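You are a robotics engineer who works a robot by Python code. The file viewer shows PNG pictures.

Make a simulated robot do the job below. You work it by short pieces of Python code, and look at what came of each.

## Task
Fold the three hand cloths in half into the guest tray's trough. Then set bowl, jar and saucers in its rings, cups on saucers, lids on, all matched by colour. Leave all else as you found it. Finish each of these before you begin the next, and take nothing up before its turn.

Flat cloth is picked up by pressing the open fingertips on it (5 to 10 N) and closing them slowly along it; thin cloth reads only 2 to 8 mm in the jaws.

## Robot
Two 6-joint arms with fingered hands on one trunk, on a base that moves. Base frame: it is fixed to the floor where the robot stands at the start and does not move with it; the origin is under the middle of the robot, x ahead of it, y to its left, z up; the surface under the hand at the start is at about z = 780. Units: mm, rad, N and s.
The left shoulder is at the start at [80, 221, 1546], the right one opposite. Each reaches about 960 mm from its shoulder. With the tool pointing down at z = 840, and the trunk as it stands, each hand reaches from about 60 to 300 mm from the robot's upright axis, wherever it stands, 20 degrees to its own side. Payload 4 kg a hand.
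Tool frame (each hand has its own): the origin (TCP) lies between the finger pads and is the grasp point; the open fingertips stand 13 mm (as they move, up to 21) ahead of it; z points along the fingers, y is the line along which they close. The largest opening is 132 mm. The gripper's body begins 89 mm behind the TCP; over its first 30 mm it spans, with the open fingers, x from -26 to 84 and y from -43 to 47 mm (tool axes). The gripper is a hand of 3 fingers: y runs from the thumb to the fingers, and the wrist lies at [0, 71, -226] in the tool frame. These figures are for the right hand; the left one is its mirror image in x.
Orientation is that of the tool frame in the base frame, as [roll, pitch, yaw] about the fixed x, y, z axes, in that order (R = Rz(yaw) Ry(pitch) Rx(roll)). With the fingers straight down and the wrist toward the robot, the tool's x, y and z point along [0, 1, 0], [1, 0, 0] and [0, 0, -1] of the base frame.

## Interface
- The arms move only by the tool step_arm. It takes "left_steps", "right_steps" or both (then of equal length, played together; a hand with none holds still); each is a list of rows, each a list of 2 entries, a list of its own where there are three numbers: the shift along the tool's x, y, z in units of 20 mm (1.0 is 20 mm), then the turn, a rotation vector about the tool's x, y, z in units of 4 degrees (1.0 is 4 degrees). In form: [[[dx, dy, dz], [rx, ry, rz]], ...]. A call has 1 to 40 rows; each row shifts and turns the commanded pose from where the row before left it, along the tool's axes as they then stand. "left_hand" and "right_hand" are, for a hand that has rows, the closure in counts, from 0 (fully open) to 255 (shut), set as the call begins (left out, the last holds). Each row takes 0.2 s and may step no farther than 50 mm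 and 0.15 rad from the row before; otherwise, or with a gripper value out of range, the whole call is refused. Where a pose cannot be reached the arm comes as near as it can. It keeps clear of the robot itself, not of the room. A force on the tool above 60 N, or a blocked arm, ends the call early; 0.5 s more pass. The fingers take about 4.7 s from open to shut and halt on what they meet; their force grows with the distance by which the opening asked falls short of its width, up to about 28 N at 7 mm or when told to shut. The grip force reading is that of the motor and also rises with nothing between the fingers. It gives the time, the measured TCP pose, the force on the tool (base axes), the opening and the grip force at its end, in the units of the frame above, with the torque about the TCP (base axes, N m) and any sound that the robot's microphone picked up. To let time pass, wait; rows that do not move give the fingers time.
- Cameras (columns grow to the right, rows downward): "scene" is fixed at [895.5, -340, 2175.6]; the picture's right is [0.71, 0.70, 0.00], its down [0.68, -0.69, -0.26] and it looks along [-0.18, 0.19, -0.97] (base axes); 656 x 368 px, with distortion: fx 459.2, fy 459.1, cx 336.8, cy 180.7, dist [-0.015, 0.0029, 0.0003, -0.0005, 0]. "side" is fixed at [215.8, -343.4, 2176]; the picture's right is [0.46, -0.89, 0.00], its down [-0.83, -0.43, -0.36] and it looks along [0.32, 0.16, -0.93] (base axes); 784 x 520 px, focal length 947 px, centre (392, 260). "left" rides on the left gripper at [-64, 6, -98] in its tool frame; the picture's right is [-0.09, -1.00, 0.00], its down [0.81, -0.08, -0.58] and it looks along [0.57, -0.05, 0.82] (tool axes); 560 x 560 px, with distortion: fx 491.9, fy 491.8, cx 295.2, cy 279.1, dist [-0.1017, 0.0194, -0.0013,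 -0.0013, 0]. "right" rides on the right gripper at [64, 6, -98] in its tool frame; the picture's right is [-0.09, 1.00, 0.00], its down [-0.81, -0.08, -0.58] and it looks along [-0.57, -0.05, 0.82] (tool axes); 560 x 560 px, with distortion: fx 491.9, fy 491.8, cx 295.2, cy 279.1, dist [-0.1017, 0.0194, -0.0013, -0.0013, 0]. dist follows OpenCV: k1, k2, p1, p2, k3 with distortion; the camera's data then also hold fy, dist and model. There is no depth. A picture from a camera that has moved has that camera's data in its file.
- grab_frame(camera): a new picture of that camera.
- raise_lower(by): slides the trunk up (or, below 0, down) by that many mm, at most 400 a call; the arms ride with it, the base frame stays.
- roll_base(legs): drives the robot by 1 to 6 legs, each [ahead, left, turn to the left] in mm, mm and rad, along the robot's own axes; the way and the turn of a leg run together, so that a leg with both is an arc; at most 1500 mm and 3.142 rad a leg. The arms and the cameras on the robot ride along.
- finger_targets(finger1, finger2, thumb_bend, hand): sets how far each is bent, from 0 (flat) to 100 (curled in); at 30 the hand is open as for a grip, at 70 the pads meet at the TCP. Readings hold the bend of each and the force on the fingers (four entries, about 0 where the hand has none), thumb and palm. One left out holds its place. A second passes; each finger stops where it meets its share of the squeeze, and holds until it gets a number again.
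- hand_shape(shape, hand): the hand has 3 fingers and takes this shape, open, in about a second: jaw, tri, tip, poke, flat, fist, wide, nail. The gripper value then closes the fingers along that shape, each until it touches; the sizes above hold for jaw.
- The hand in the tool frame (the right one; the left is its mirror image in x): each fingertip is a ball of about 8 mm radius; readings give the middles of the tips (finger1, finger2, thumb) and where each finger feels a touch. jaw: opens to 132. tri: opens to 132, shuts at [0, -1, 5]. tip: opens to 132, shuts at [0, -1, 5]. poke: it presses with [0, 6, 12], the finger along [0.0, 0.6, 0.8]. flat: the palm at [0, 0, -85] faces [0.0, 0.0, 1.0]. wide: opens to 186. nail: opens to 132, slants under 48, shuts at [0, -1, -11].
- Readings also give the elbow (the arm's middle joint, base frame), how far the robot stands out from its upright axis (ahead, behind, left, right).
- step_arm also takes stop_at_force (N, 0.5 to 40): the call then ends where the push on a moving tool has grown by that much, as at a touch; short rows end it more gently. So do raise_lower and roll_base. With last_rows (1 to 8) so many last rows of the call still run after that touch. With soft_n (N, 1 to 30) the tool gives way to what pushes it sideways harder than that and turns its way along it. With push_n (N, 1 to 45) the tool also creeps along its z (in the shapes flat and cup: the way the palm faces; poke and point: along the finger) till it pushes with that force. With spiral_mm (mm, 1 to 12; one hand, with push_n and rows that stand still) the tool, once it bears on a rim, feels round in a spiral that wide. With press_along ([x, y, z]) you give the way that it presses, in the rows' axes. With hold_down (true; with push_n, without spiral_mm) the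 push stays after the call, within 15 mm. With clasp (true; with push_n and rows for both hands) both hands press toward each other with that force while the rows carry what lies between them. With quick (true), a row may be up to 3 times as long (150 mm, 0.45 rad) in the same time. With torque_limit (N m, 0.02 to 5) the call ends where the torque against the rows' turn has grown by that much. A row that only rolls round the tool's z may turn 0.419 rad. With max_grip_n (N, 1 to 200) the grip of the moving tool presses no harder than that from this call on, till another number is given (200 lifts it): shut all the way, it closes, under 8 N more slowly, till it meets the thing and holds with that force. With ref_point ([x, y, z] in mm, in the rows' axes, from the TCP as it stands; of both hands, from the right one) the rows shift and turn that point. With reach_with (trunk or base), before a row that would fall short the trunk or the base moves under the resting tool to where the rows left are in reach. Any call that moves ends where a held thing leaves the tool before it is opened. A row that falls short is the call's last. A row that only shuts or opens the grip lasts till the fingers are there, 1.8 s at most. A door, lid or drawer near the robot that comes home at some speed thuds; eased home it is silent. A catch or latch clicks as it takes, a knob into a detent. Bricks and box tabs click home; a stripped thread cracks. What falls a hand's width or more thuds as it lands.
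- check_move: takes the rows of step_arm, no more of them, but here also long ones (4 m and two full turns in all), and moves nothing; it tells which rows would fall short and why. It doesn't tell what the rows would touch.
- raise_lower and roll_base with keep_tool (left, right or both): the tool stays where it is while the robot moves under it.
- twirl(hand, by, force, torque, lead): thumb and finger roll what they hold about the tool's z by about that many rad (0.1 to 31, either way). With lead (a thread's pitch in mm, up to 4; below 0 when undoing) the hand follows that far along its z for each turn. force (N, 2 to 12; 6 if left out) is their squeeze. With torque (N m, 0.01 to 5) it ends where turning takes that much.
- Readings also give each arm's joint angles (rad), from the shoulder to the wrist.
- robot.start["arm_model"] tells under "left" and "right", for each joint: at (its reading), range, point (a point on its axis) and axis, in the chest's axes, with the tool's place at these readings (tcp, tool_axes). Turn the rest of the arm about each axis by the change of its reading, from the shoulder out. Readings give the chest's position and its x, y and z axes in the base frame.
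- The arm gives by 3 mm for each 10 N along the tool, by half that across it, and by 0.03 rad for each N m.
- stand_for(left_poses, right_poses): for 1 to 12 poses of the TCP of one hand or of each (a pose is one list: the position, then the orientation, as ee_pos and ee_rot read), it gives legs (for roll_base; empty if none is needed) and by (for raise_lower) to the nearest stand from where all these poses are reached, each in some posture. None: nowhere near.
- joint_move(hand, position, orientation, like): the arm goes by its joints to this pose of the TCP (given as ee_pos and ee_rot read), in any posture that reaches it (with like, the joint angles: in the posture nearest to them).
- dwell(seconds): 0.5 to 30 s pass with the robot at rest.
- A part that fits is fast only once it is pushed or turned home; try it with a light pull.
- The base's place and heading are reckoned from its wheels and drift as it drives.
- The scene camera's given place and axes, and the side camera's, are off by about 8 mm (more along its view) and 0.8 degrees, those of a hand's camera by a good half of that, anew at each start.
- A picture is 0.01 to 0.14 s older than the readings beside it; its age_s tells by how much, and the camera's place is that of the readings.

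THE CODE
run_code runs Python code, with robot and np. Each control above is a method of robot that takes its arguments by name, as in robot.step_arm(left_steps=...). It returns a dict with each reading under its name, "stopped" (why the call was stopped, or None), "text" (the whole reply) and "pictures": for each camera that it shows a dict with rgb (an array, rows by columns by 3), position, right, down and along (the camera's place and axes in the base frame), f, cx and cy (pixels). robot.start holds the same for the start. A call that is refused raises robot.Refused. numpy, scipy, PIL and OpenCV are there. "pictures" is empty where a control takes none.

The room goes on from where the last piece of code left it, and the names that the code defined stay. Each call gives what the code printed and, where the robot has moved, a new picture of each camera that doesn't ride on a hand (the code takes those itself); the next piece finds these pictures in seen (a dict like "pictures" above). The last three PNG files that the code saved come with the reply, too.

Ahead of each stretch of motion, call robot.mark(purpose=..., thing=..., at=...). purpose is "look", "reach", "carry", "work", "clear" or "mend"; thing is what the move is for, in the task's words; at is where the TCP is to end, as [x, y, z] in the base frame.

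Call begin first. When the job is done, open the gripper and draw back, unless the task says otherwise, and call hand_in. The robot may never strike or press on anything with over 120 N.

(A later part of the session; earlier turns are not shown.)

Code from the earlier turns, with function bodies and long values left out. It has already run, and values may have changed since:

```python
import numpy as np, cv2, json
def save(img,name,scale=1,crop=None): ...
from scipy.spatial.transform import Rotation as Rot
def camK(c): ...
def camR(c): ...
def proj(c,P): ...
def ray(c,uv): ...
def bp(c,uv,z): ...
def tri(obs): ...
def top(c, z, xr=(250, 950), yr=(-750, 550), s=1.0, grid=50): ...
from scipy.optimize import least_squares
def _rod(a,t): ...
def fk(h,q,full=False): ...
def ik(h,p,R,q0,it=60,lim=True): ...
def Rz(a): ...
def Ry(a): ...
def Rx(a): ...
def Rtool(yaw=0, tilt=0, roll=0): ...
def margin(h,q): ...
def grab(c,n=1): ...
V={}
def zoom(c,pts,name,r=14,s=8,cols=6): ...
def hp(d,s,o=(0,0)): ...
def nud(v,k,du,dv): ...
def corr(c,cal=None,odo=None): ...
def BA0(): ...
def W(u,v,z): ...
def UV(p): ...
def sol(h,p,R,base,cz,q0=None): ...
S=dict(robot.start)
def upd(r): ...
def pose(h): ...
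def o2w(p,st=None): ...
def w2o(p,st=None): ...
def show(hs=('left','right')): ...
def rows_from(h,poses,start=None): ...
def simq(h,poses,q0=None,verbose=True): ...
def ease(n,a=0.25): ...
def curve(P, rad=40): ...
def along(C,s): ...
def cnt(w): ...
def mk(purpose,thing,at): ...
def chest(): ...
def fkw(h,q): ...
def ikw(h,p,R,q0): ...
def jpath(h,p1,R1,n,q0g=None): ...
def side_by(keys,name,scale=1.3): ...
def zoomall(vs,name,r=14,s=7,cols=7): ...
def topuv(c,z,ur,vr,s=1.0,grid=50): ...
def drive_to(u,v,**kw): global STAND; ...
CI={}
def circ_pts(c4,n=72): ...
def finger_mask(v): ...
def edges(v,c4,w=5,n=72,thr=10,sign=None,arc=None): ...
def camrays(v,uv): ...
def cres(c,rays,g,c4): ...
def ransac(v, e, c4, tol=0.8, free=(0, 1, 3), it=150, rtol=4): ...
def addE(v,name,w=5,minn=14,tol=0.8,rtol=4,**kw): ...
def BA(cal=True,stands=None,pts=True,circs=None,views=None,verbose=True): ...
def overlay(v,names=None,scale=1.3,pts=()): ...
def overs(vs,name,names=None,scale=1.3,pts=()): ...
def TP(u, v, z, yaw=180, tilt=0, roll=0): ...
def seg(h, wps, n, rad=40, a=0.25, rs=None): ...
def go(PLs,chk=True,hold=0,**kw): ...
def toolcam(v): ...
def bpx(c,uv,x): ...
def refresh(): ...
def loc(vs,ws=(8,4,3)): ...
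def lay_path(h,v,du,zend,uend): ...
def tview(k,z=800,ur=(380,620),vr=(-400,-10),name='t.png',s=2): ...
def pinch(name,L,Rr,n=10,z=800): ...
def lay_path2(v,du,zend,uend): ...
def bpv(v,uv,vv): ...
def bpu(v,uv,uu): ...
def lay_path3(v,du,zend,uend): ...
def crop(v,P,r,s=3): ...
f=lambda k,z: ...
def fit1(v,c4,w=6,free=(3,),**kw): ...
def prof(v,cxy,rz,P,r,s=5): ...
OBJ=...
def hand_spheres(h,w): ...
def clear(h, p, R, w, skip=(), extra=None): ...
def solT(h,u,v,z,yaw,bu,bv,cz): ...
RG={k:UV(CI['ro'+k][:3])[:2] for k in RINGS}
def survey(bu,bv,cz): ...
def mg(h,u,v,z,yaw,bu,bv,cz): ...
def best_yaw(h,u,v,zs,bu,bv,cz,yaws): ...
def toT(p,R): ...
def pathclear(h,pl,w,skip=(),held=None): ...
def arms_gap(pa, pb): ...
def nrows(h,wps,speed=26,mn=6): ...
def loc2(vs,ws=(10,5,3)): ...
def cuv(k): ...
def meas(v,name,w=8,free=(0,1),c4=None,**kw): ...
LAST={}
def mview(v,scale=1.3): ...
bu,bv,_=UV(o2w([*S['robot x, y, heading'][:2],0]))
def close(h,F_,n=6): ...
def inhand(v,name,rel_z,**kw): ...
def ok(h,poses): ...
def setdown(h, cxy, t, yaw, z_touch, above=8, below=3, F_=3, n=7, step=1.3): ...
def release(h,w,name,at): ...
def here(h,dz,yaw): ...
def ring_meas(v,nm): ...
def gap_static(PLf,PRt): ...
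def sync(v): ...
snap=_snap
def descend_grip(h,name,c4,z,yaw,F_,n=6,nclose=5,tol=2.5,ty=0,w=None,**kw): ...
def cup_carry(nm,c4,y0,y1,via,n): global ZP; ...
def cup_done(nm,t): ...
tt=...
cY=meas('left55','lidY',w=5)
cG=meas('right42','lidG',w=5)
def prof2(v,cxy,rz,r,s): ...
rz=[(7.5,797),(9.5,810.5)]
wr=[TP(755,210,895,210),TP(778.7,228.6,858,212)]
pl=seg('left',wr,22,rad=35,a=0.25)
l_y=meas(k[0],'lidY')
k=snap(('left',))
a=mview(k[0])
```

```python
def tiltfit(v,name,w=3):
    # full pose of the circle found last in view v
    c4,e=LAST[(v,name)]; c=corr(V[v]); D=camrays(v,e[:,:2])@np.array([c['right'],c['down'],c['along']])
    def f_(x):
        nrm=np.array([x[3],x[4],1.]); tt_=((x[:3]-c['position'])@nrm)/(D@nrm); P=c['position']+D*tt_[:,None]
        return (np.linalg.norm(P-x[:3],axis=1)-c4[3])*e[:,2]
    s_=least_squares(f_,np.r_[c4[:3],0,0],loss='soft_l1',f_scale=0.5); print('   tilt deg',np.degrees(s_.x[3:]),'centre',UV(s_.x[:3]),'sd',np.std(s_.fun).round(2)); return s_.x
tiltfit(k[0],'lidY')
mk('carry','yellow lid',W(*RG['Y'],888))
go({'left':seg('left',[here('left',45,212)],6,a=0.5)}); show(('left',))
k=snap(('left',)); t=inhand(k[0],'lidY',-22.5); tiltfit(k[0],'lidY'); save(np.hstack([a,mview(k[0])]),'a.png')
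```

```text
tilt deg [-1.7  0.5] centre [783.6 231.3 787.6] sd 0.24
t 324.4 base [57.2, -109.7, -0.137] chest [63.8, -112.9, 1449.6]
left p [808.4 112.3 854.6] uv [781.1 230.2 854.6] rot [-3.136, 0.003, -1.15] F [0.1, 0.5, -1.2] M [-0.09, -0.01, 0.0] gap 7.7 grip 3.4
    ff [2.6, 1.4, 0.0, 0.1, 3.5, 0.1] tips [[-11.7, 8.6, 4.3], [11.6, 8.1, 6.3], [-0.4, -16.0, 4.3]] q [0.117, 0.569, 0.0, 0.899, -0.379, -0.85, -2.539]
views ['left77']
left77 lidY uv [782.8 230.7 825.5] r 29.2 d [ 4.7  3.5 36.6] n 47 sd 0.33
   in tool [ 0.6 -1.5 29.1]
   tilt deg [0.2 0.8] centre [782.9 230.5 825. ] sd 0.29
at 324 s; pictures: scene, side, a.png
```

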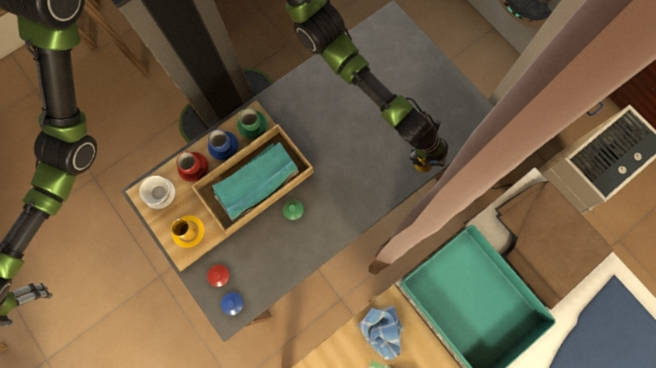

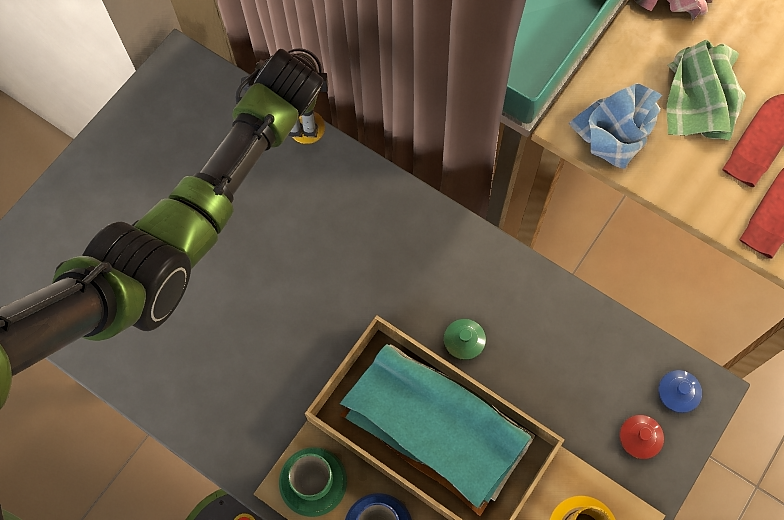

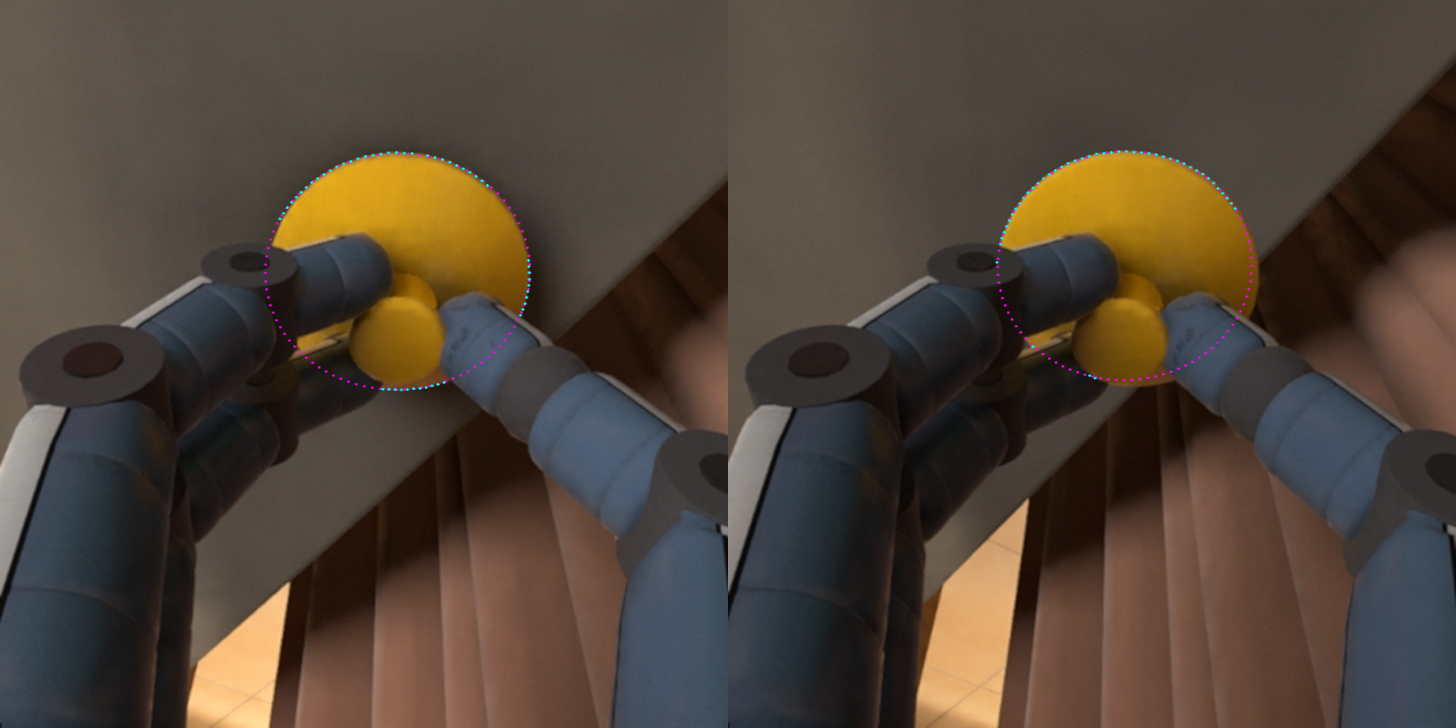

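```python
def inhand2(v,name,rel_z,t0=(0,0),**kw):
    h=V[v]['name']; s_=V[v]['S']; p=np.array(s_[h+'_ee_pos']); R=Rot.from_euler('xyz',s_[h+'_ee_rot']).as_matrix(); pw=o2w(p+R@[t0[0],t0[1],0])
    c4=meas(v,name,c4=np.r_[pw[:2],pw[2]+rel_z,CI[name][3]],free=(0,1,2),**kw)
    t=R.T@(w2o(c4[:3])-p); print('   in tool',t); return t
for v in('left76','left77'):
    t=inhand2(v,'lidY',-23.5,(-0.5,-1.5),sign=[-1,-1,1.2],thr=2.5,w=5); tiltfit(v,'lidY')
    CI['knobY']=np.r_[CI['lidY'][:2],811,9.5]
    try: inhand2(v,'knobY',-1,(-0.5,-1.5),thr=2.5,w=5)
    except Exception as e: print('knob',e)
tY=t; save(np.hstack([mview('left76'),mview('left77')]),'b.png')
wr=[TP(770,205,915,208),TP(660,-120,925,175),TP(515,-432,925,146),TP(*RG['Y'],915,143)]
pl=seg('left',wr,36,rad=[35,100,20],a=0.22); simq('left',pl+[TP(*RG['Y'],884,143)]); print(pathclear('left',pl,20,('lidY','knobY'),held=(30,33)),arms_gap(pl,None))
go({'left':pl}); show(('left',))
k=snap(('left','scene')); j=meas(k[0],'jar',w=6,thr=4); meas(k[0],'roY'); t=inhand2(k[0],'lidY',-tY[2],tY,thr=2.5,w=3); save(mview(k[0],1.8),'a.png')
```

```text
left76 lidY uv [783.4 231.2 788.5] r 29.2 d [ 5.3  4.1 -0.3] n 55 sd 0.38
   in tool [-0.4 -1.3 23.2]
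   tilt deg [-1.8  0.1] centre [783.9 230.9 787.1] sd 0.41
left76 knobY uv [783.2 231.3 812.2] r 9.5 d [5.1 4.2 1.2] n 70 sd 0.36
   in tool [-0.6 -1.1 -0.5]
left77 lidY uv [782.7 230.8 826.2] r 29.2 d [ 4.7  3.7 37.4] n 52 sd 0.31
   in tool [ 0.4 -1.5 28.4]
   tilt deg [-0.4  0.1] centre [782.8 230.8 826.2] sd 0.31
left77 knobY uv [781.5 229.9 853.5] r 9.5 d [ 3.5  2.7 42.5] n 79 sd 0.36
   in tool [ 0.5 -0.1  1.1]
left worst 0.0 margins [0.8 1.4 0.7 2.5 0.8 0.3] maxdq 0.14 qend [-1.1  0.7  0.7 -0.4 -0.8 -2.5]
(np.float64(18.0), 'jar', 35) 79
t 332.1 base [57.2, -109.7, -0.137] chest [62.5, -115.4, 1449.6]
left p [ 432.1 -528.2  914.7] uv [ 499.5 -457.2  914.7] rot [-3.138, 0.004, -2.361] F [0.9, 0.5, -0.3] M [-0.08, 0.14, -0.03] gap 7.7 grip 3.0
    ff [2.8, 1.3, 0.0, 0.1, 3.4, 0.0] tips [[-11.7, 8.6, 4.3], [11.6, 8.1, 6.3], [-0.4, -16.0, 4.3]] q [-1.079, 0.684, 0.0, 0.876, -0.344, -0.932, -2.597]
views ['left78', 'scene78']
left78 jar uv [ 501.3 -459.1  863.5] r 23.5 d [ 1.  -2.2  0. ] n 32 sd 0.71
left78 roY uv [ 499.7 -459.6  792.1] r 49.0 d [-0.6 -2.7  0. ] n 81 sd 0.24
left78 lidY uv [ 501.7 -458.3  890.4] r 29.2 d [-276.4 -685.5  101.6] n 48 sd 0.4
   in tool [-0.3 -2.3 24.3]
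at 332 s; pictures: scene, side, b.png, a.png
```

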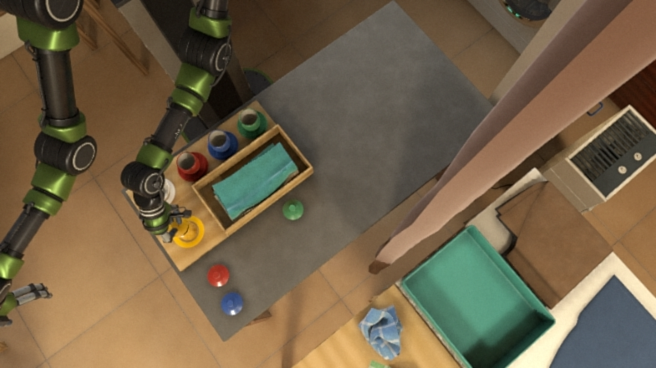

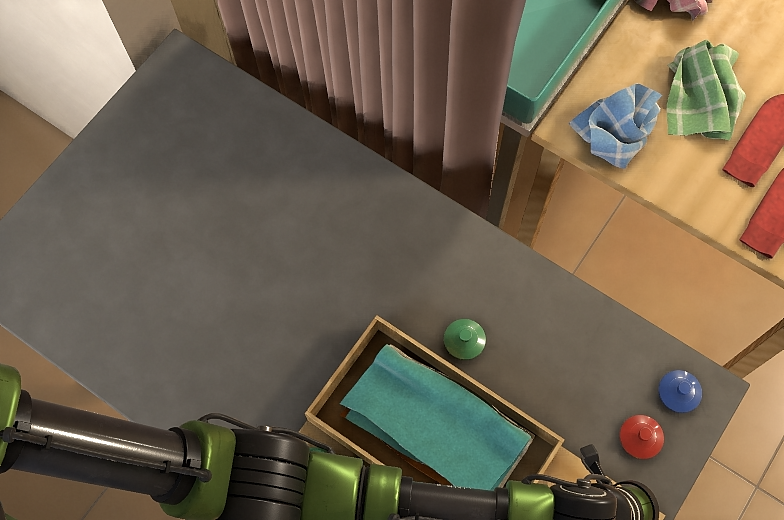

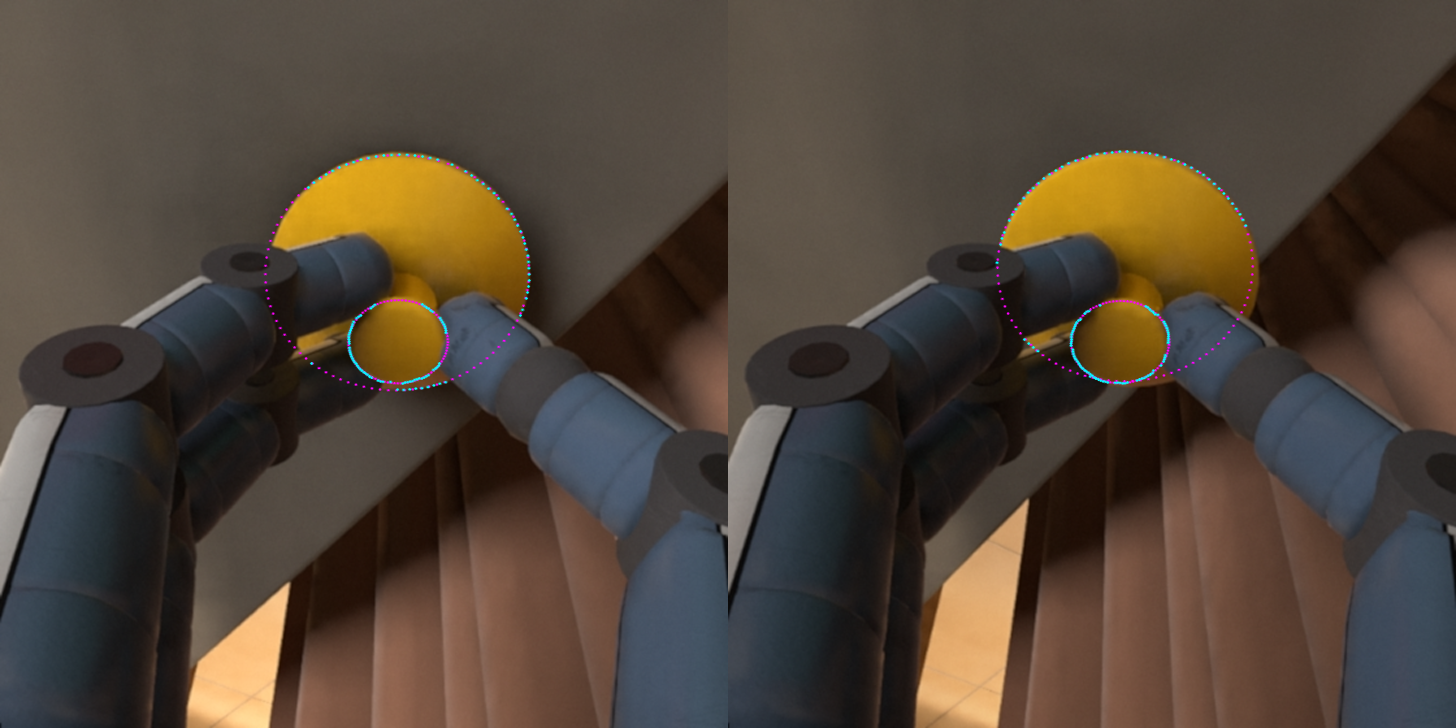

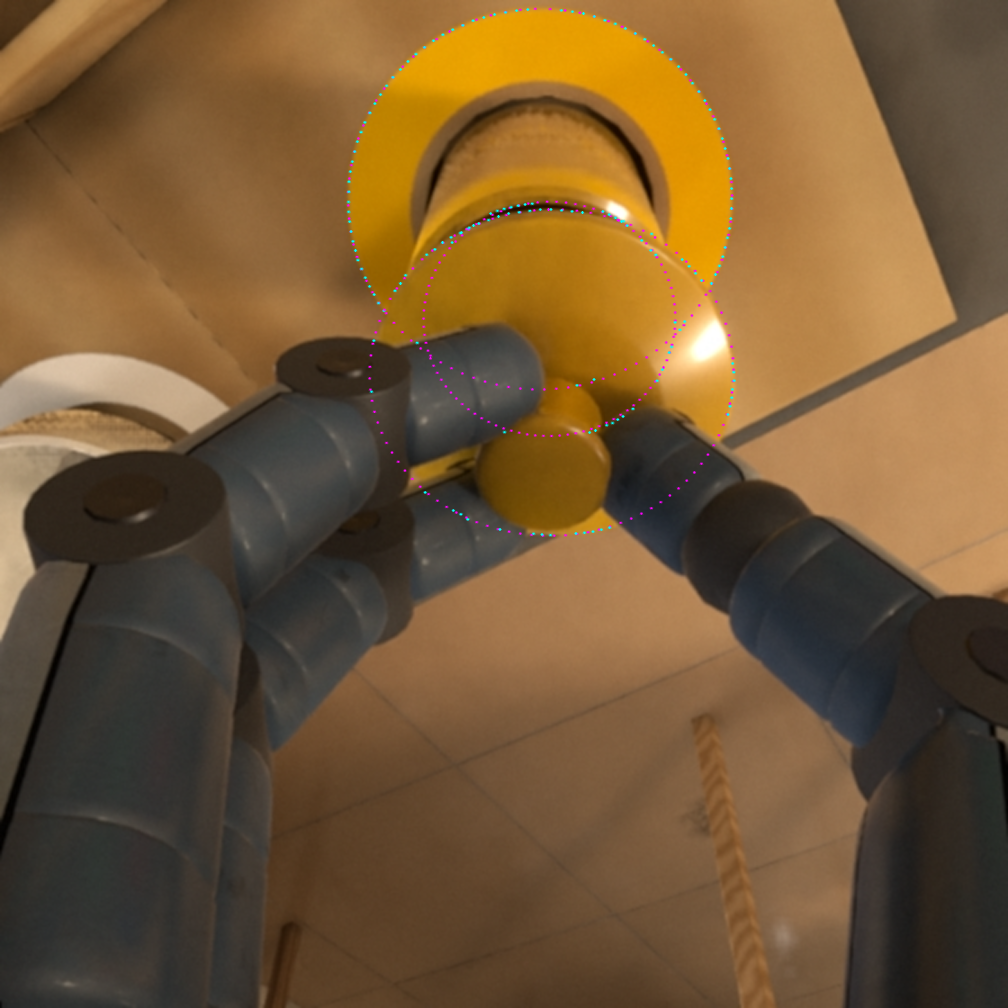

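```python
vv=k[0]
CI['jaro']=np.r_[CI['roY'][:2],863,26.6]
cam=corr(V[vv])['position']; ang=np.arctan2(*(cam[:2]-CI['roY'][:2])[::-1])
arc=lambda a:abs((a-ang+np.pi)%(2*np.pi)-np.pi)<0.55
cR=LAST[(vv,'roY')][0]
try: meas(vv,'jar',c4=np.r_[cR[:2],863.5,23.5],w=3,arc=lambda a:abs((a-ang+np.pi)%(2*np.pi)-np.pi)<0.6,sign=[1,1,0],thr=3)
except Exception as e: print(e)
CI['knobY']=np.r_[CI['lidY'][:2],811,9.5]; tk=inhand2(vv,'knobY',-0.5,(0,0),thr=2.5,w=4)
save(prof2(vv,cR[:2]-[0.2,0],[(23.5,863.5),(26.6,863),(26.6,792)],110,4),'b.png')
def set_lid(h,cxy,t,yaw,z_rim,lean=(0,0),above=10,below=3,F_=3,n=5,step=1.2):
    # puts the held rim's centre t (tool frame) on the axis cxy; lean: turn about tool x,y in degrees
    u,v,_=UV(np.r_[cxy[:2],0]); pr_,R=TP(u,v,z_rim+above,yaw); R=R@Rot.from_rotvec(np.radians([lean[0],lean[1],0])).as_matrix(); p=pr_-R@t
    p0,_=pose(h); mid=p.copy(); mid[2]=p[2]+0.35*(p0[2]-p[2])
    go({h:seg(h,[(mid,R),(p,R)],n,rad=4,a=0.4)})
    p1,R1=pose(h); print('err',p1+R1@t-pr_)
    p=pr_-R@t; m=int(np.ceil((above+below)/step)); e=p-np.array([0,0,above+below])
    pl=[(np.r_[p1[:2]+(p[:2]-p1[:2])*min(1,(i+1)/2),p1[2]+(e[2]-p1[2])*(i+1)/m],R) for i in range(m)]
    r=go({h:pl},chk=False,stop_at_force=F_); show((h,)); p1,R1=pose(h); print('rim at',UV(o2w(p1+R1@t))); return r
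print(Rot.from_rotvec(np.radians([-3,0,0])).apply([0,-0.06,1]))
r=set_lid('left',cR[:2]-[0.1,0],np.array([-0.2,-2.0,24.3]),143,866.5,lean=(-3,0))
k=snap(('left',)); t=inhand2(k[0],'lidY',-24,(0,-1),thr=2.5,w=4); tiltfit(k[0],'lidY'); inhand2(k[0],'knobY',-0.5,(0,0),thr=2.5,w=4); meas(k[0],'roY'); save(mview(k[0],1.8),'a.png')
```

```text
left78 jar uv [ 500.2 -458.6  863.5] r 23.5 d [-0.2 -1.7  0. ] n 19 sd 0.41
left78 knobY uv [ 500.  -458.4  914.1] r 9.5 d [-278.1 -685.6  103.1] n 76 sd 0.4
   in tool [ 0.7 -1.1  0.6]
[ 0. -0.  1.]
err [ 0.3  0.1 -0.2]
t 336.8 base [57.2, -109.7, -0.137] chest [62.3, -115.0, 1449.6]
left p [ 431.  -530.5  888.6] uv [ 498.8 -459.6  888.6] rot [3.087, 0.002, -2.361] F [-0.5, 0.2, 2.0] M [0.03, -0.07, 0.04] gap 7.8 grip 3.1
    ff [2.9, 4.5, 0.0, 0.1, 3.5, 0.0] tips [[-11.7, 8.6, 4.3], [11.6, 8.1, 6.3], [-0.4, -16.0, 4.3]] q [-1.073, 0.777, 0.0, 0.642, -0.337, -0.845, -2.567]
rim at [ 499.5 -459.8  864.2]
views ['left79']
left79 lidY uv [ 499.  -461.4  862.8] r 29.2 d [-279.1 -688.6   74. ] n 56 sd 0.39
   in tool [ 1.3 -2.7 25.7]
   tilt deg [-0.7 -0.3] centre [ 499.1 -461.3  863.2] sd 0.32
left79 knobY uv [ 498.7 -462.   886.3] r 9.5 d [-279.4 -689.1   75.3] n 79 sd 0.39
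   in tool [ 1.9 -1.5  2.2]
left79 roY uv [ 499.8 -459.6  792.1] r 49.0 d [-0.6 -2.7  0. ] n 86 sd 0.24
at 337 s; pictures: scene, side, b.png, a.png
```

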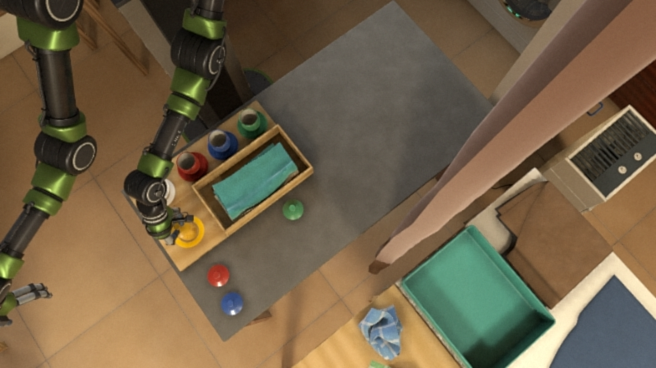

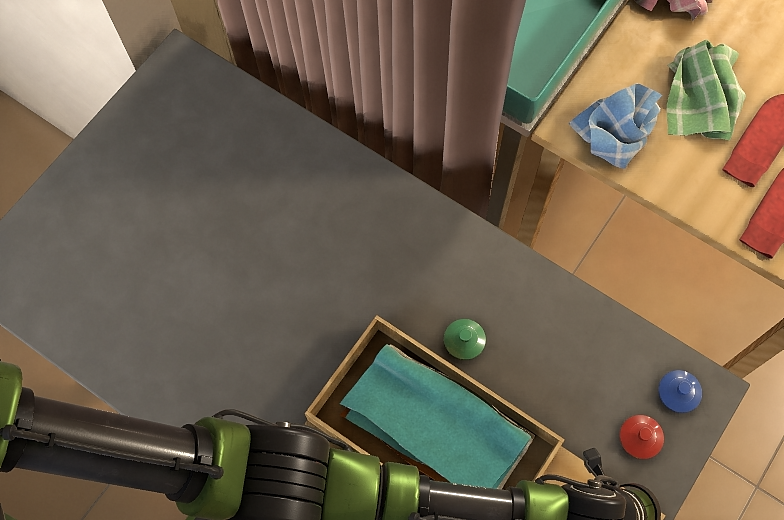

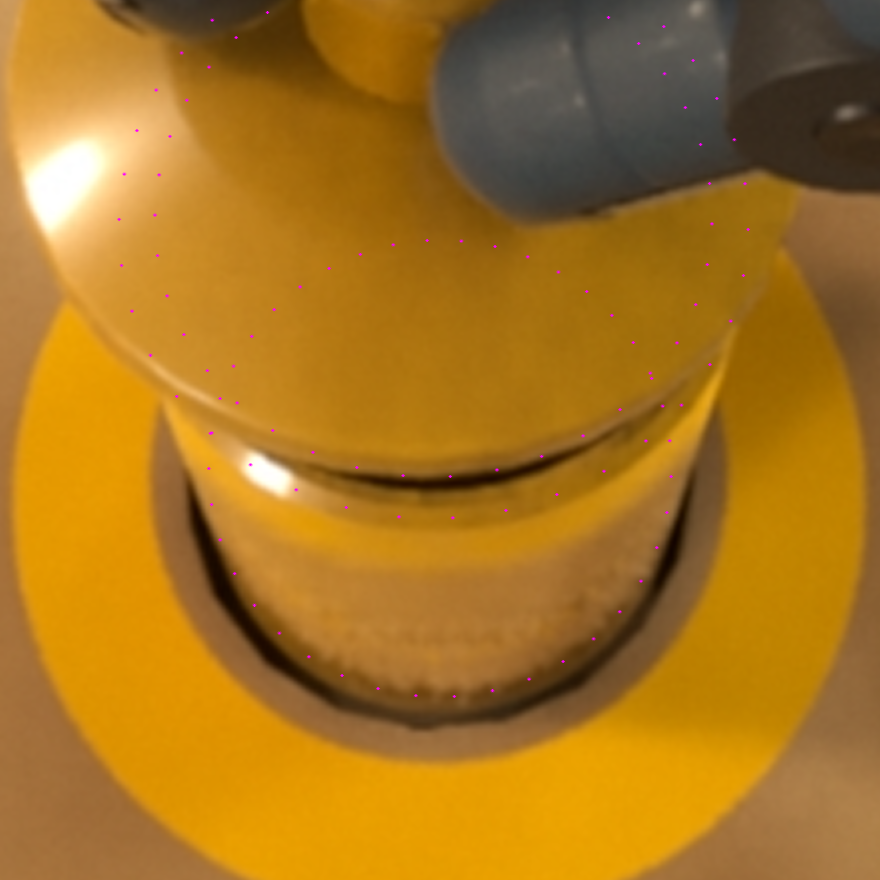

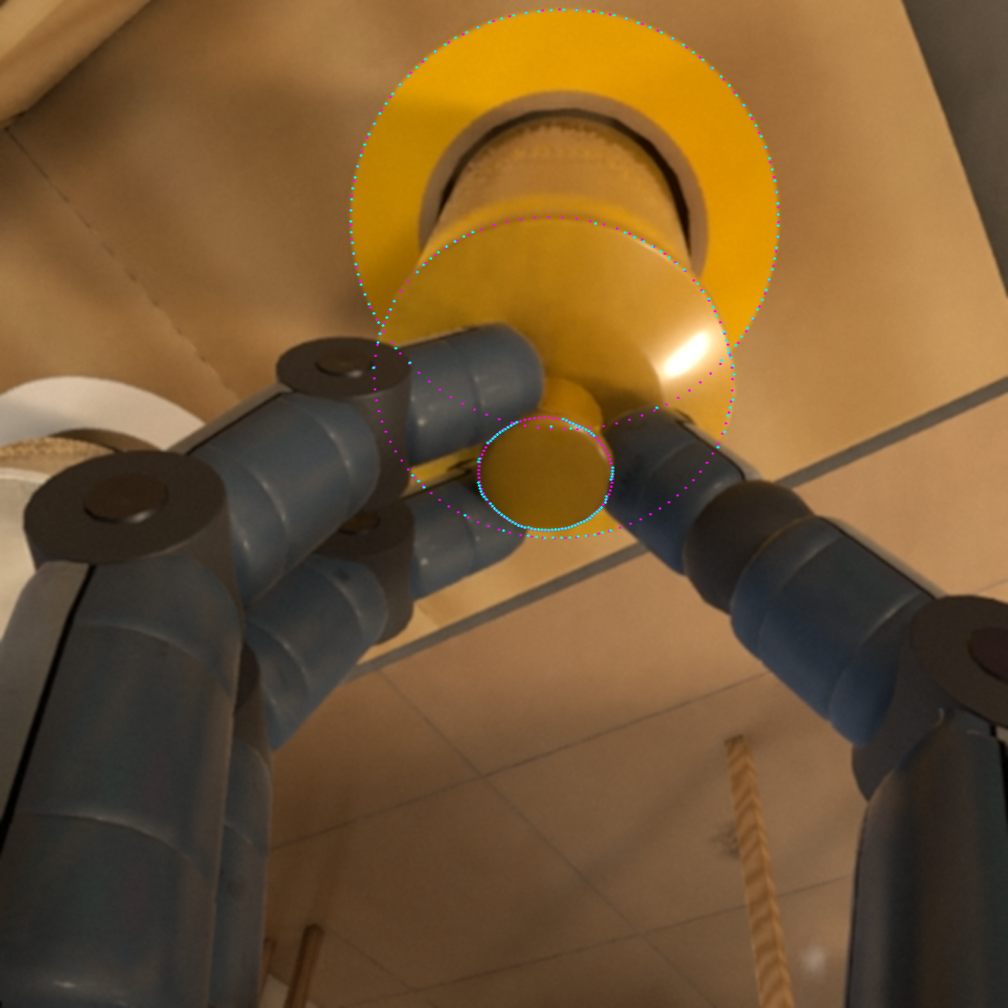

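```python
release('left',34,'yellow lid',W(*RG['Y'],930))
OBJ['lidY']=[*RG['Y'],29,876]; OBJ['knobY']=[*RG['Y'],10,890]
for y in range(190,260,10): print(y,clear('left',np.array([*cuv('lidG'),812]),Rtool(y),32,('lidG','knobG')),[round(float(mg('left',*cuv('lidG'),z,y,bu,bv,1450)),2) for z in(810,860,925)])
go({'left':seg('left',[here('left',40,146)],5,a=0.5)})
k=snap(('left','scene'))
CI['lidY']=np.r_[CI['roY'][:2],865.5,29.2]
c=meas(k[0],'lidY',c4=np.r_[cR[:2],865.5,29.2],free=(0,1,2),thr=2.5,w=5); tiltfit(k[0],'lidY'); meas(k[0],'knobY',c4=np.r_[cR[:2],888,9.5],free=(0,1,2),thr=2.5,w=5); meas(k[0],'roY'); save(mview(k[0],1.8),'a.png')
```

```text
t 338.9 base [57.2, -109.7, -0.137] chest [62.5, -115.3, 1449.6]
left p [ 431.  -530.6  887.8] uv [ 498.8 -459.7  887.8] rot [3.087, 0.002, -2.361] F [-0.7, 0.3, -0.3] M [-0.06, -0.13, 0.04] gap 33.7 grip 0.0
    ff [0.0, 0.1, 0.0, 0.1, 0.0, 0.0] tips [[-12.6, 25.2, 4.8], [12.3, 24.8, 6.3], [0.1, -26.7, 4.1]] q [-1.073, 0.777, 0.0, 0.641, -0.339, -0.843, -2.566]
190 (np.float64(0.6512871270695815), 'trough') [0.82, 0.88, 0.71]
200 (np.float64(0.6419078581338109), 'trough') [0.77, 0.79, 0.63]
210 (np.float64(1.8651328498532163), 'trough') [0.7, 0.69, 0.54]
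220 (np.float64(4.364620051558582), 'trough') [0.62, 0.6, 0.45]
230 (np.float64(8.141918631761245), 'trough') [0.52, 0.51, 0.35]
240 (np.float64(13.112265639596997), 'trough') [0.39, 0.42, 0.26]
250 (np.float64(19.121914940774012), 'trough') [0.19, 0.35, 0.18]
views ['left80', 'scene80']
left80 lidY uv [ 499.3 -460.9  863.3] r 29.2 d [-1.  -3.9 -2.2] n 101 sd 0.32
   tilt deg [0.6 0.7] centre [ 499.3 -461.   862.7] sd 0.26
left80 knobY uv [ 499.2 -461.3  887. ] r 9.5 d [-278.9 -688.5   76. ] n 75 sd 0.41
left80 roY uv [ 499.7 -459.4  792.1] r 49.0 d [-0.6 -2.5  0. ] n 67 sd 0.12
at 340 s; pictures: scene, side, a.png
```

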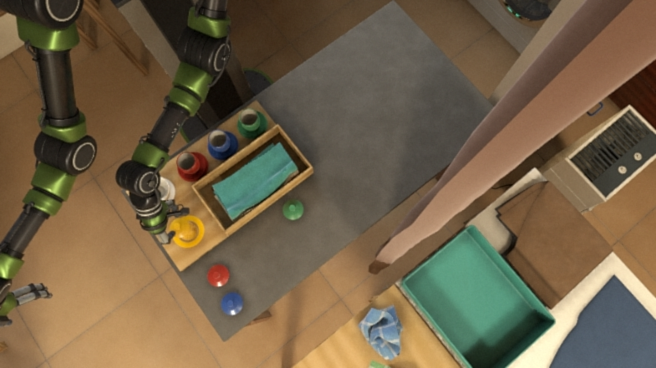

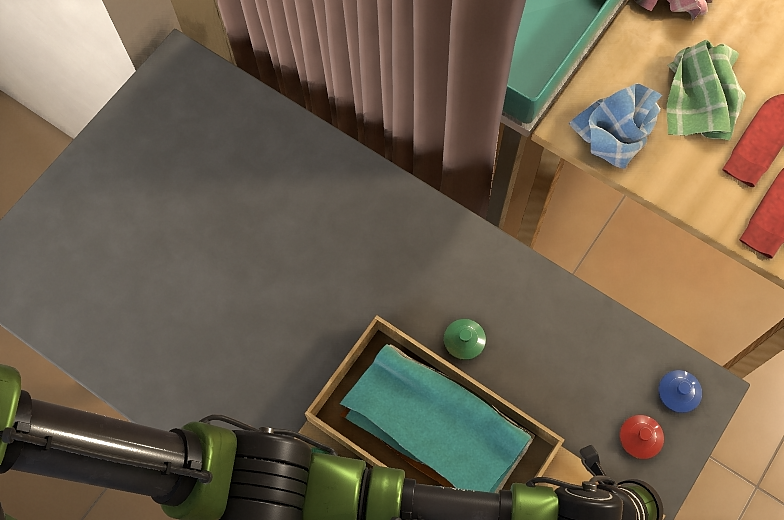

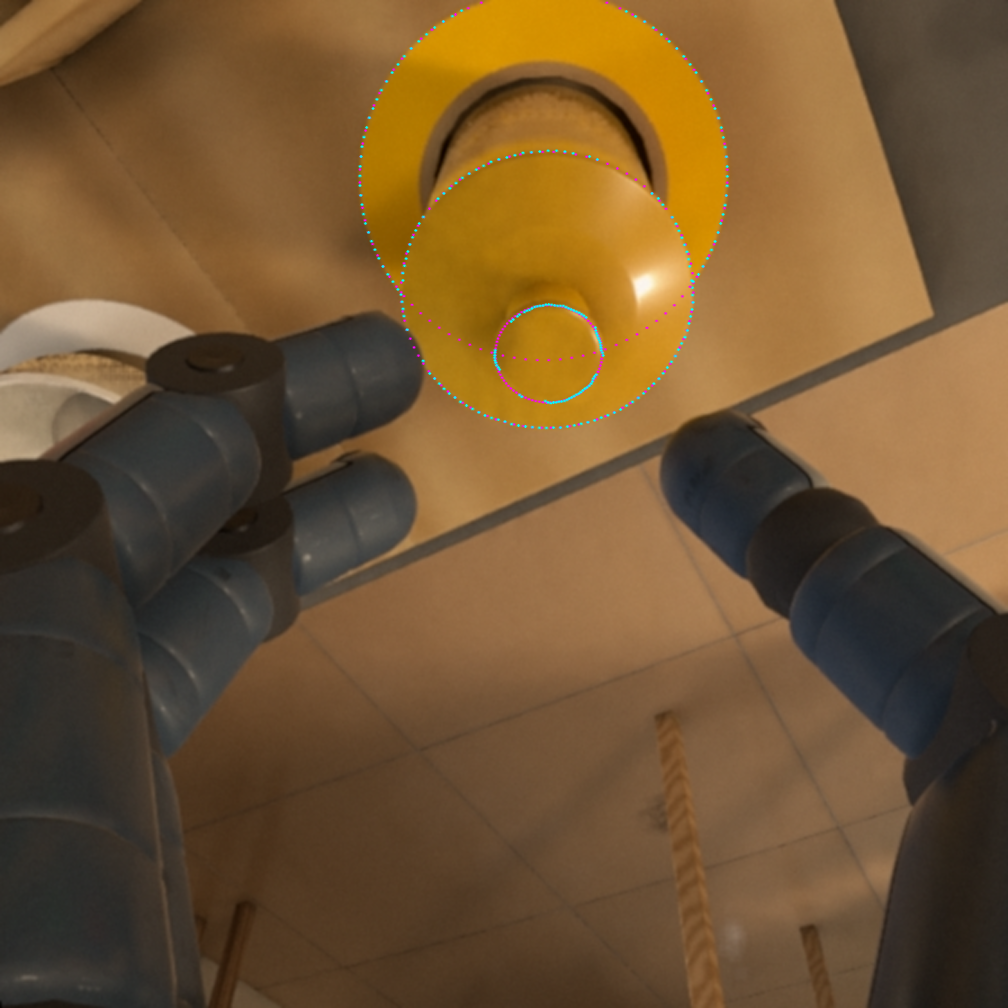

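```python
print({k:np.round(cuv(k),1) for k in CI})
print(OBJ)
```

```text
{'roG': array([ 338.9, -104. ]), 'riG': array([ 338.8, -104. ]), 'roB': array([ 338.8, -218.5]), 'riB': array([ 338.8, -218.5]), 'roR': array([ 338.6, -333.1]), 'riR': array([ 338.6, -333.1]), 'roW': array([ 345.2, -462.6]), 'riW': array([ 345.3, -462.6]), 'roY': array([ 500.3, -456.9]), 'riY': array([ 500. , -456.3]), 'bowl': array([ 344. , -462.2]), 'jar': array([ 500.3, -456.9]), 'cupR': array([ 338.1, -335.6]), 'cupG': array([ 337.6, -104.2]), 'cupB': array([ 337.2, -219.6]), 'sauR': array([ 338.6, -333.1]), 'sauB': array([ 338.8, -218.5]), 'sauG': array([ 338.9, -104. ]), 'lidR': array([ 664.8, -459.3]), 'lidB': array([ 756.3, -473. ]), 'lidG': array([ 641.7, -165.9]), 'lidY': array([ 500.3, -456.9]), 'wellR': array([ 338.6, -333.1]), 'wellG': array([ 338.9, -104. ]), 'wellB': array([ 338.8, -218.5]), 'knobY': array([778.1, 227.1]), 'jaro': array([ 500.3, -456.9])}
{'bowl': [np.float64(345.2009488463344), np.float64(-462.59081024507475), 45, 830], 'jar': [np.float64(500.3419744355758), np.float64(-456.93639903922644), 27, 864], 'cupR': [np.float64(338.62810686733434), np.float64(-333.0976316906771), 31, 856], 'cupG': [np.float64(338.85270402861073), np.float64(-103.98882244008422), 31, 856], 'cupB': [np.float64(338.79840103007774), np.float64(-218.4714466118169), 31, 856], 'sauR': [np.float64(338.62810686733434), np.float64(-333.0976316906771), 44, 805], 'sauB': [np.float64(338.79840103007774), np.float64(-218.4714466118169), 44, 805], 'sauG': [np.float64(338.85270402861073), np.float64(-103.98882244008422), 44, 805], 'lidR': [np.float64(664.7653876208964), np.float64(-459.34694412310733), 32, 799], 'lidB': [np.float64(756.3234250981252), np.float64(-473.0167348499237), 32, 799], 'lidG': [np.float64(641.7189821051421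), np.float64(-165.92014219599724), 32, 799], 'lidY': [np.float64(500.3419744355758), np.float64(-456.93639903922644), 29, 876], 'knobR': [np.float64(664.7653876208964), np.float64(-459.34694412310733), 9, 812], 'knobG': [np.float64(641.7189821051421), np.float64(-165.92014219599724), 9, 812], 'knobB': [np.float64(756.3234250981252), np.float64(-473.0167348499237), 9, 812], 'knobY': [np.float64(500.3419744355758), np.float64(-456.93639903922644), 10, 890]}
at 340 s; pictures: none, as the robot has not moved
```

```python
ks=snap(('scene','side'))
save(topuv(corr(V[ks[1]]),790,(250,850),(-600,100),1.4),'a.png')
save(cv2.resize(V[ks[0]]['rgb'],None,fx=1.6,fy=1.6),'b.png')
show(('left','right'))
```

```text
views ['scene81', 'side81']
t 340.3 base [57.2, -109.7, -0.137] chest [62.4, -115.2, 1449.6]
left p [ 430.7 -529.7  928.1] uv [ 498.4 -458.9  928.1] rot [3.138, -0.002, -2.3] F [0.0, 0.0, -0.7] M [0.0, -0.03, 0.01] gap 33.7 grip 0.0
    ff [0.1, 0.0, 0.1, 0.0, 0.0, 0.0] tips [[-12.6, 25.2, 4.8], [12.3, 24.8, 6.3], [0.1, -26.7, 4.1]] q [-1.086, 0.695, 0.0, 0.901, -0.372, -0.99, -2.536]
right p [ 321.8 -943.1  931.1] uv [ 449.2 -883.5  931.1] rot [3.135, 0.002, 3.051] F [0.1, -0.1, 0.0] M [0.01, 0.02, -0.02] gap 98.4 grip 0.1
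    ff [0.0, 0.0, 0.0, 0.0, 0.1, 0.0] tips [[12.1, 58.0, 6.0], [-12.8, 57.6, 4.6], [0.6, -58.9, 3.7]] q [1.042, 0.552, 0.0, 1.157, -0.335, -1.096, -2.601]
at 340 s; pictures: a.png, b.png
```

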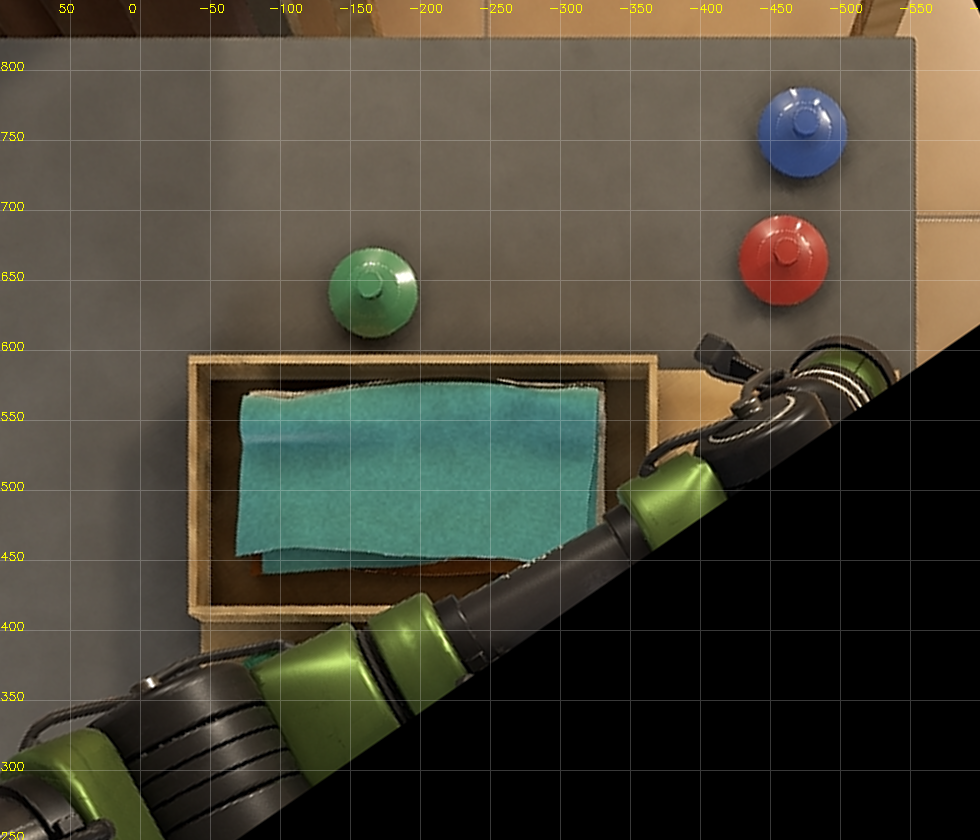

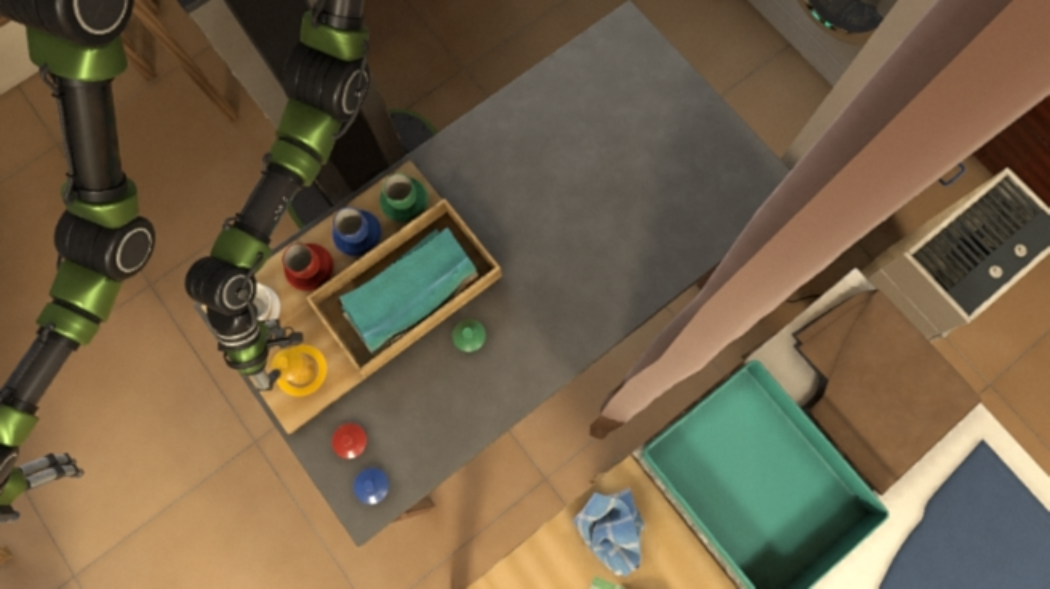

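```python
h='left'
for nm in ('lidG','lidR','lidB'): meas('side81',nm,w=5)
u,v=cuv('lidG')
for yaw in (235,240,245,250,255):
    pl=seg(h,[TP(560,-340,925,190),TP(u,v,900,yaw-5),TP(u,v,860,yaw)],16,rad=40)
    pl2=[TP(u,v,z,yaw) for z in (840,825,812)]
    print(yaw,ok(h,pl+pl2),pathclear(h,pl,36,skip=('lidG','knobG')),pathclear(h,pl2,36,skip=('lidG','knobG')),pathclear(h,pl2,16,skip=('lidG','knobG')))
    print('   ',simq(h,pl+pl2))
```

```text
side81 lidG uv [ 641.6 -166.   788.7] r 31.8 d [-0.1 -0.   0. ] n 120 sd 0.13
side81 lidR uv [ 664.7 -459.6  788.6] r 31.8 d [-0.  -0.2  0. ] n 119 sd 0.13
side81 lidB uv [ 756.3 -473.1  788.6] r 31.8 d [-0.1 -0.1  0. ] n 120 sd 0.17
235 ok (np.float64(26.3), 'trough', 15) (np.float64(9.9), 'trough', 2) (np.float64(13.0), 'trough', 2)
left worst 0.0 margins [0.8 1.5 0.6 2.2 0.4 0.5] maxdq 0.12 qend [-0.7  0.6  0.7 -0.7 -1.4 -1.4]
    (array([-0.7,  0.6,  0. ,  0.7, -0.7, -1.4, -1.4]), np.float64(0.009171897680959898))
240 ok (np.float64(27.6), 'trough', 15) (np.float64(12.6), 'trough', 2) (np.float64(15.3), 'trough', 2)
left worst 0.0 margins [0.8 1.5 0.6 2.2 0.4 0.5] maxdq 0.12 qend [-0.7  0.7  0.6 -0.7 -1.4 -1.3]
    (array([-0.7,  0.7,  0. ,  0.6, -0.7, -1.4, -1.3]), np.float64(0.010176046002767848))
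245 ok (np.float64(28.3), 'knobY', 0) (np.float64(15.5), 'trough', 2) (np.float64(17.9), 'trough', 2)
left worst 0.0 margins [0.8 1.5 0.5 2.2 0.3 0.5] maxdq 0.12 qend [-0.7  0.7  0.5 -0.7 -1.5 -1.2]
    (array([-0.7,  0.7,  0. ,  0.5, -0.7, -1.5, -1.2]), np.float64(0.0218123767096295))
250 ok (np.float64(28.3), 'knobY', 0) (np.float64(18.7), 'trough', 2) (np.float64(20.6), 'trough', 2)
left worst 0.0 margins [0.8 1.4 0.4 2.2 0.3 0.5] maxdq 0.14 qend [-0.7  0.7  0.4 -0.7 -1.5 -1.1]
    (array([-0.7,  0.7,  0. ,  0.4, -0.7, -1.5, -1.1]), np.float64(0.01989871799486239))
255 ok (np.float64(28.3), 'knobY', 0) (np.float64(22.2), 'trough', 2) (np.float64(23.6), 'trough', 2)
left worst 0.0 margins [0.8 1.3 0.2 2.2 0.2 0.5] maxdq 0.24 qend [-0.6  0.8  0.3 -0.6 -1.4 -1. ]
    (array([-0.6,  0.8,  0. ,  0.3, -0.6, -1.4, -1. ]), np.float64(0.026292886161350507))
at 340 s; pictures: scene, side
```

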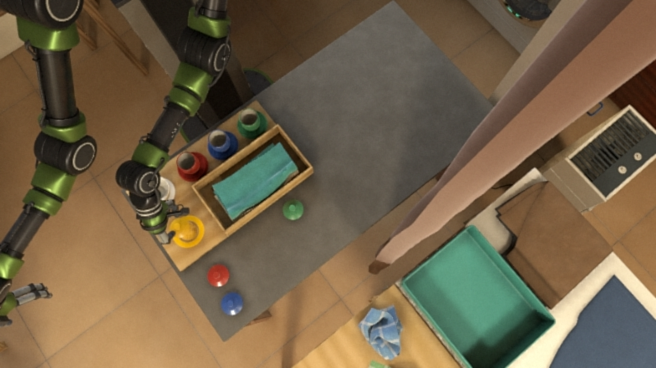

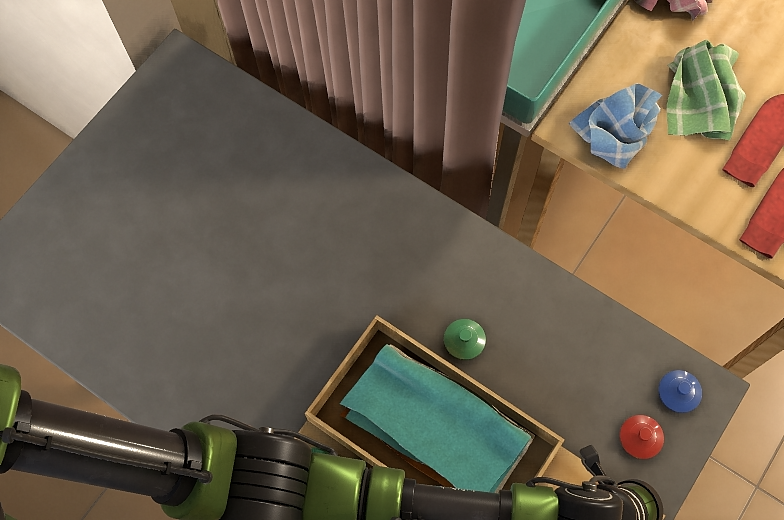

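```python
h='left'; u,v=cuv('lidG'); yaw=243
mk('reach','green lid',TP(u,v,812,yaw)[0])
pl=seg(h,[TP(560,-340,925,190),TP(u,v,900,yaw-5),TP(u,v,858,yaw)],16,rad=40)
go({h:pl},left_hand=cnt(36)); show((h,))
k=snap((h,)); cG=meas(k[0],'lidG',w=8); meas(k[0],'lidG',w=4,c4=cG,free=(0,1,2))
save(mview(k[0]),'a.png')
```

```text
Traceback (most recent call last):
  File "code81", line 4, in <module>
    go({h:pl},left_hand=cnt(36)); show((h,))
    ~~^^^^^^^^^^^^^^^^^^^^^^^^^^
  File "code16", line 21, in go
    return upd(robot.step_arm(**a,**kw))
               ~~~~~~~~~~~~~~^^^^^^^^^^
Refused: row 4 steps farther than a row can; nothing moved
at 340 s; pictures: scene, side
```

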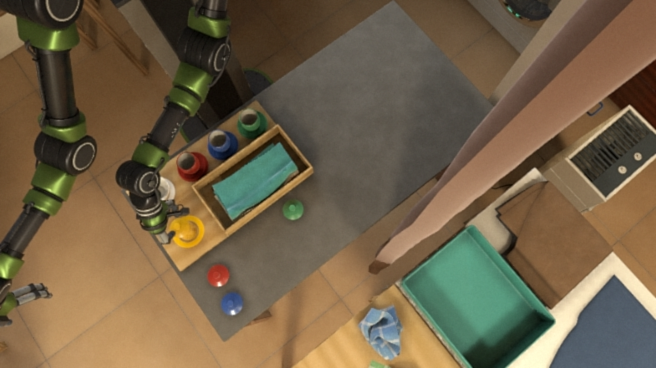

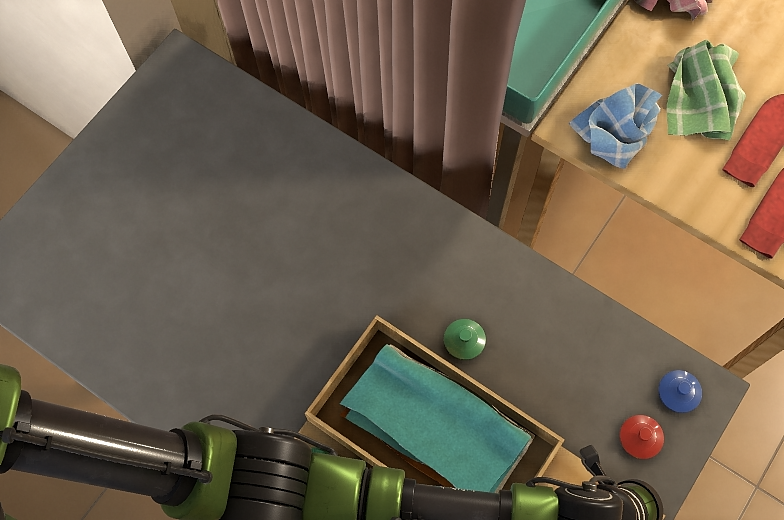

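```python
def rowmax(h,pl):
    r=np.array(rows_from(h,pl)); return np.linalg.norm(r[:,0],axis=1).max()*20, np.radians(np.linalg.norm(r[:,1],axis=1).max()*4)
def segfit(h,wps,n0=6,lim=(46,0.142),**kw):
    for n in range(n0,41):
        pl=seg(h,wps,n,**kw); a,b=rowmax(h,pl)
        if a<=lim[0] and b<=lim[1]: return pl
    raise RuntimeError('too long')
pl=segfit(h,[TP(560,-340,925,182),TP(u,v,900,yaw-8),TP(u,v,858,yaw)],14,rad=40)
print(len(pl),rowmax(h,pl),pathclear(h,pl,36,skip=('lidG','knobG')))
go({h:pl},left_hand=cnt(36)); show((h,))
k=snap((h,)); cG=meas(k[0],'lidG',w=8); meas(k[0],'lidG',w=4,c4=cG,free=(0,1,2))
save(mview(k[0]),'a.png')
```

```text
16 (np.float64(27.563077560398234), np.float64(0.1361319078903935)) (np.float64(27.6), 'trough', 15)
t 344.1 base [57.2, -109.7, -0.137] chest [63.1, -114.4, 1449.6]
left p [ 615.3 -260.   859. ] uv [ 642.8 -165.7  859. ] rot [-3.138, -0.007, -0.613] F [0.1, 0.1, 0.0] M [0.01, 0.01, 0.02] gap 35.3 grip 0.0
    ff [0.1, 0.1, 0.1, 0.0, 0.1, 0.0] tips [[-12.5, 25.8, 4.8], [11.9, 26.2, 6.0], [0.1, -28.6, 4.1]] q [-0.66, 0.583, 0.0, 0.89, -0.688, -1.607, -1.358]
views ['left82']
left82 lidG uv [ 641.2 -166.4  788.7] r 31.8 d [-0.5 -0.5  0. ] n 101 sd 0.38
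left82 lidG uv [ 641.  -166.3  789.2] r 31.8 d [-0.7 -0.4  0.5] n 101 sd 0.38
at 344 s; pictures: scene, side, a.png
```

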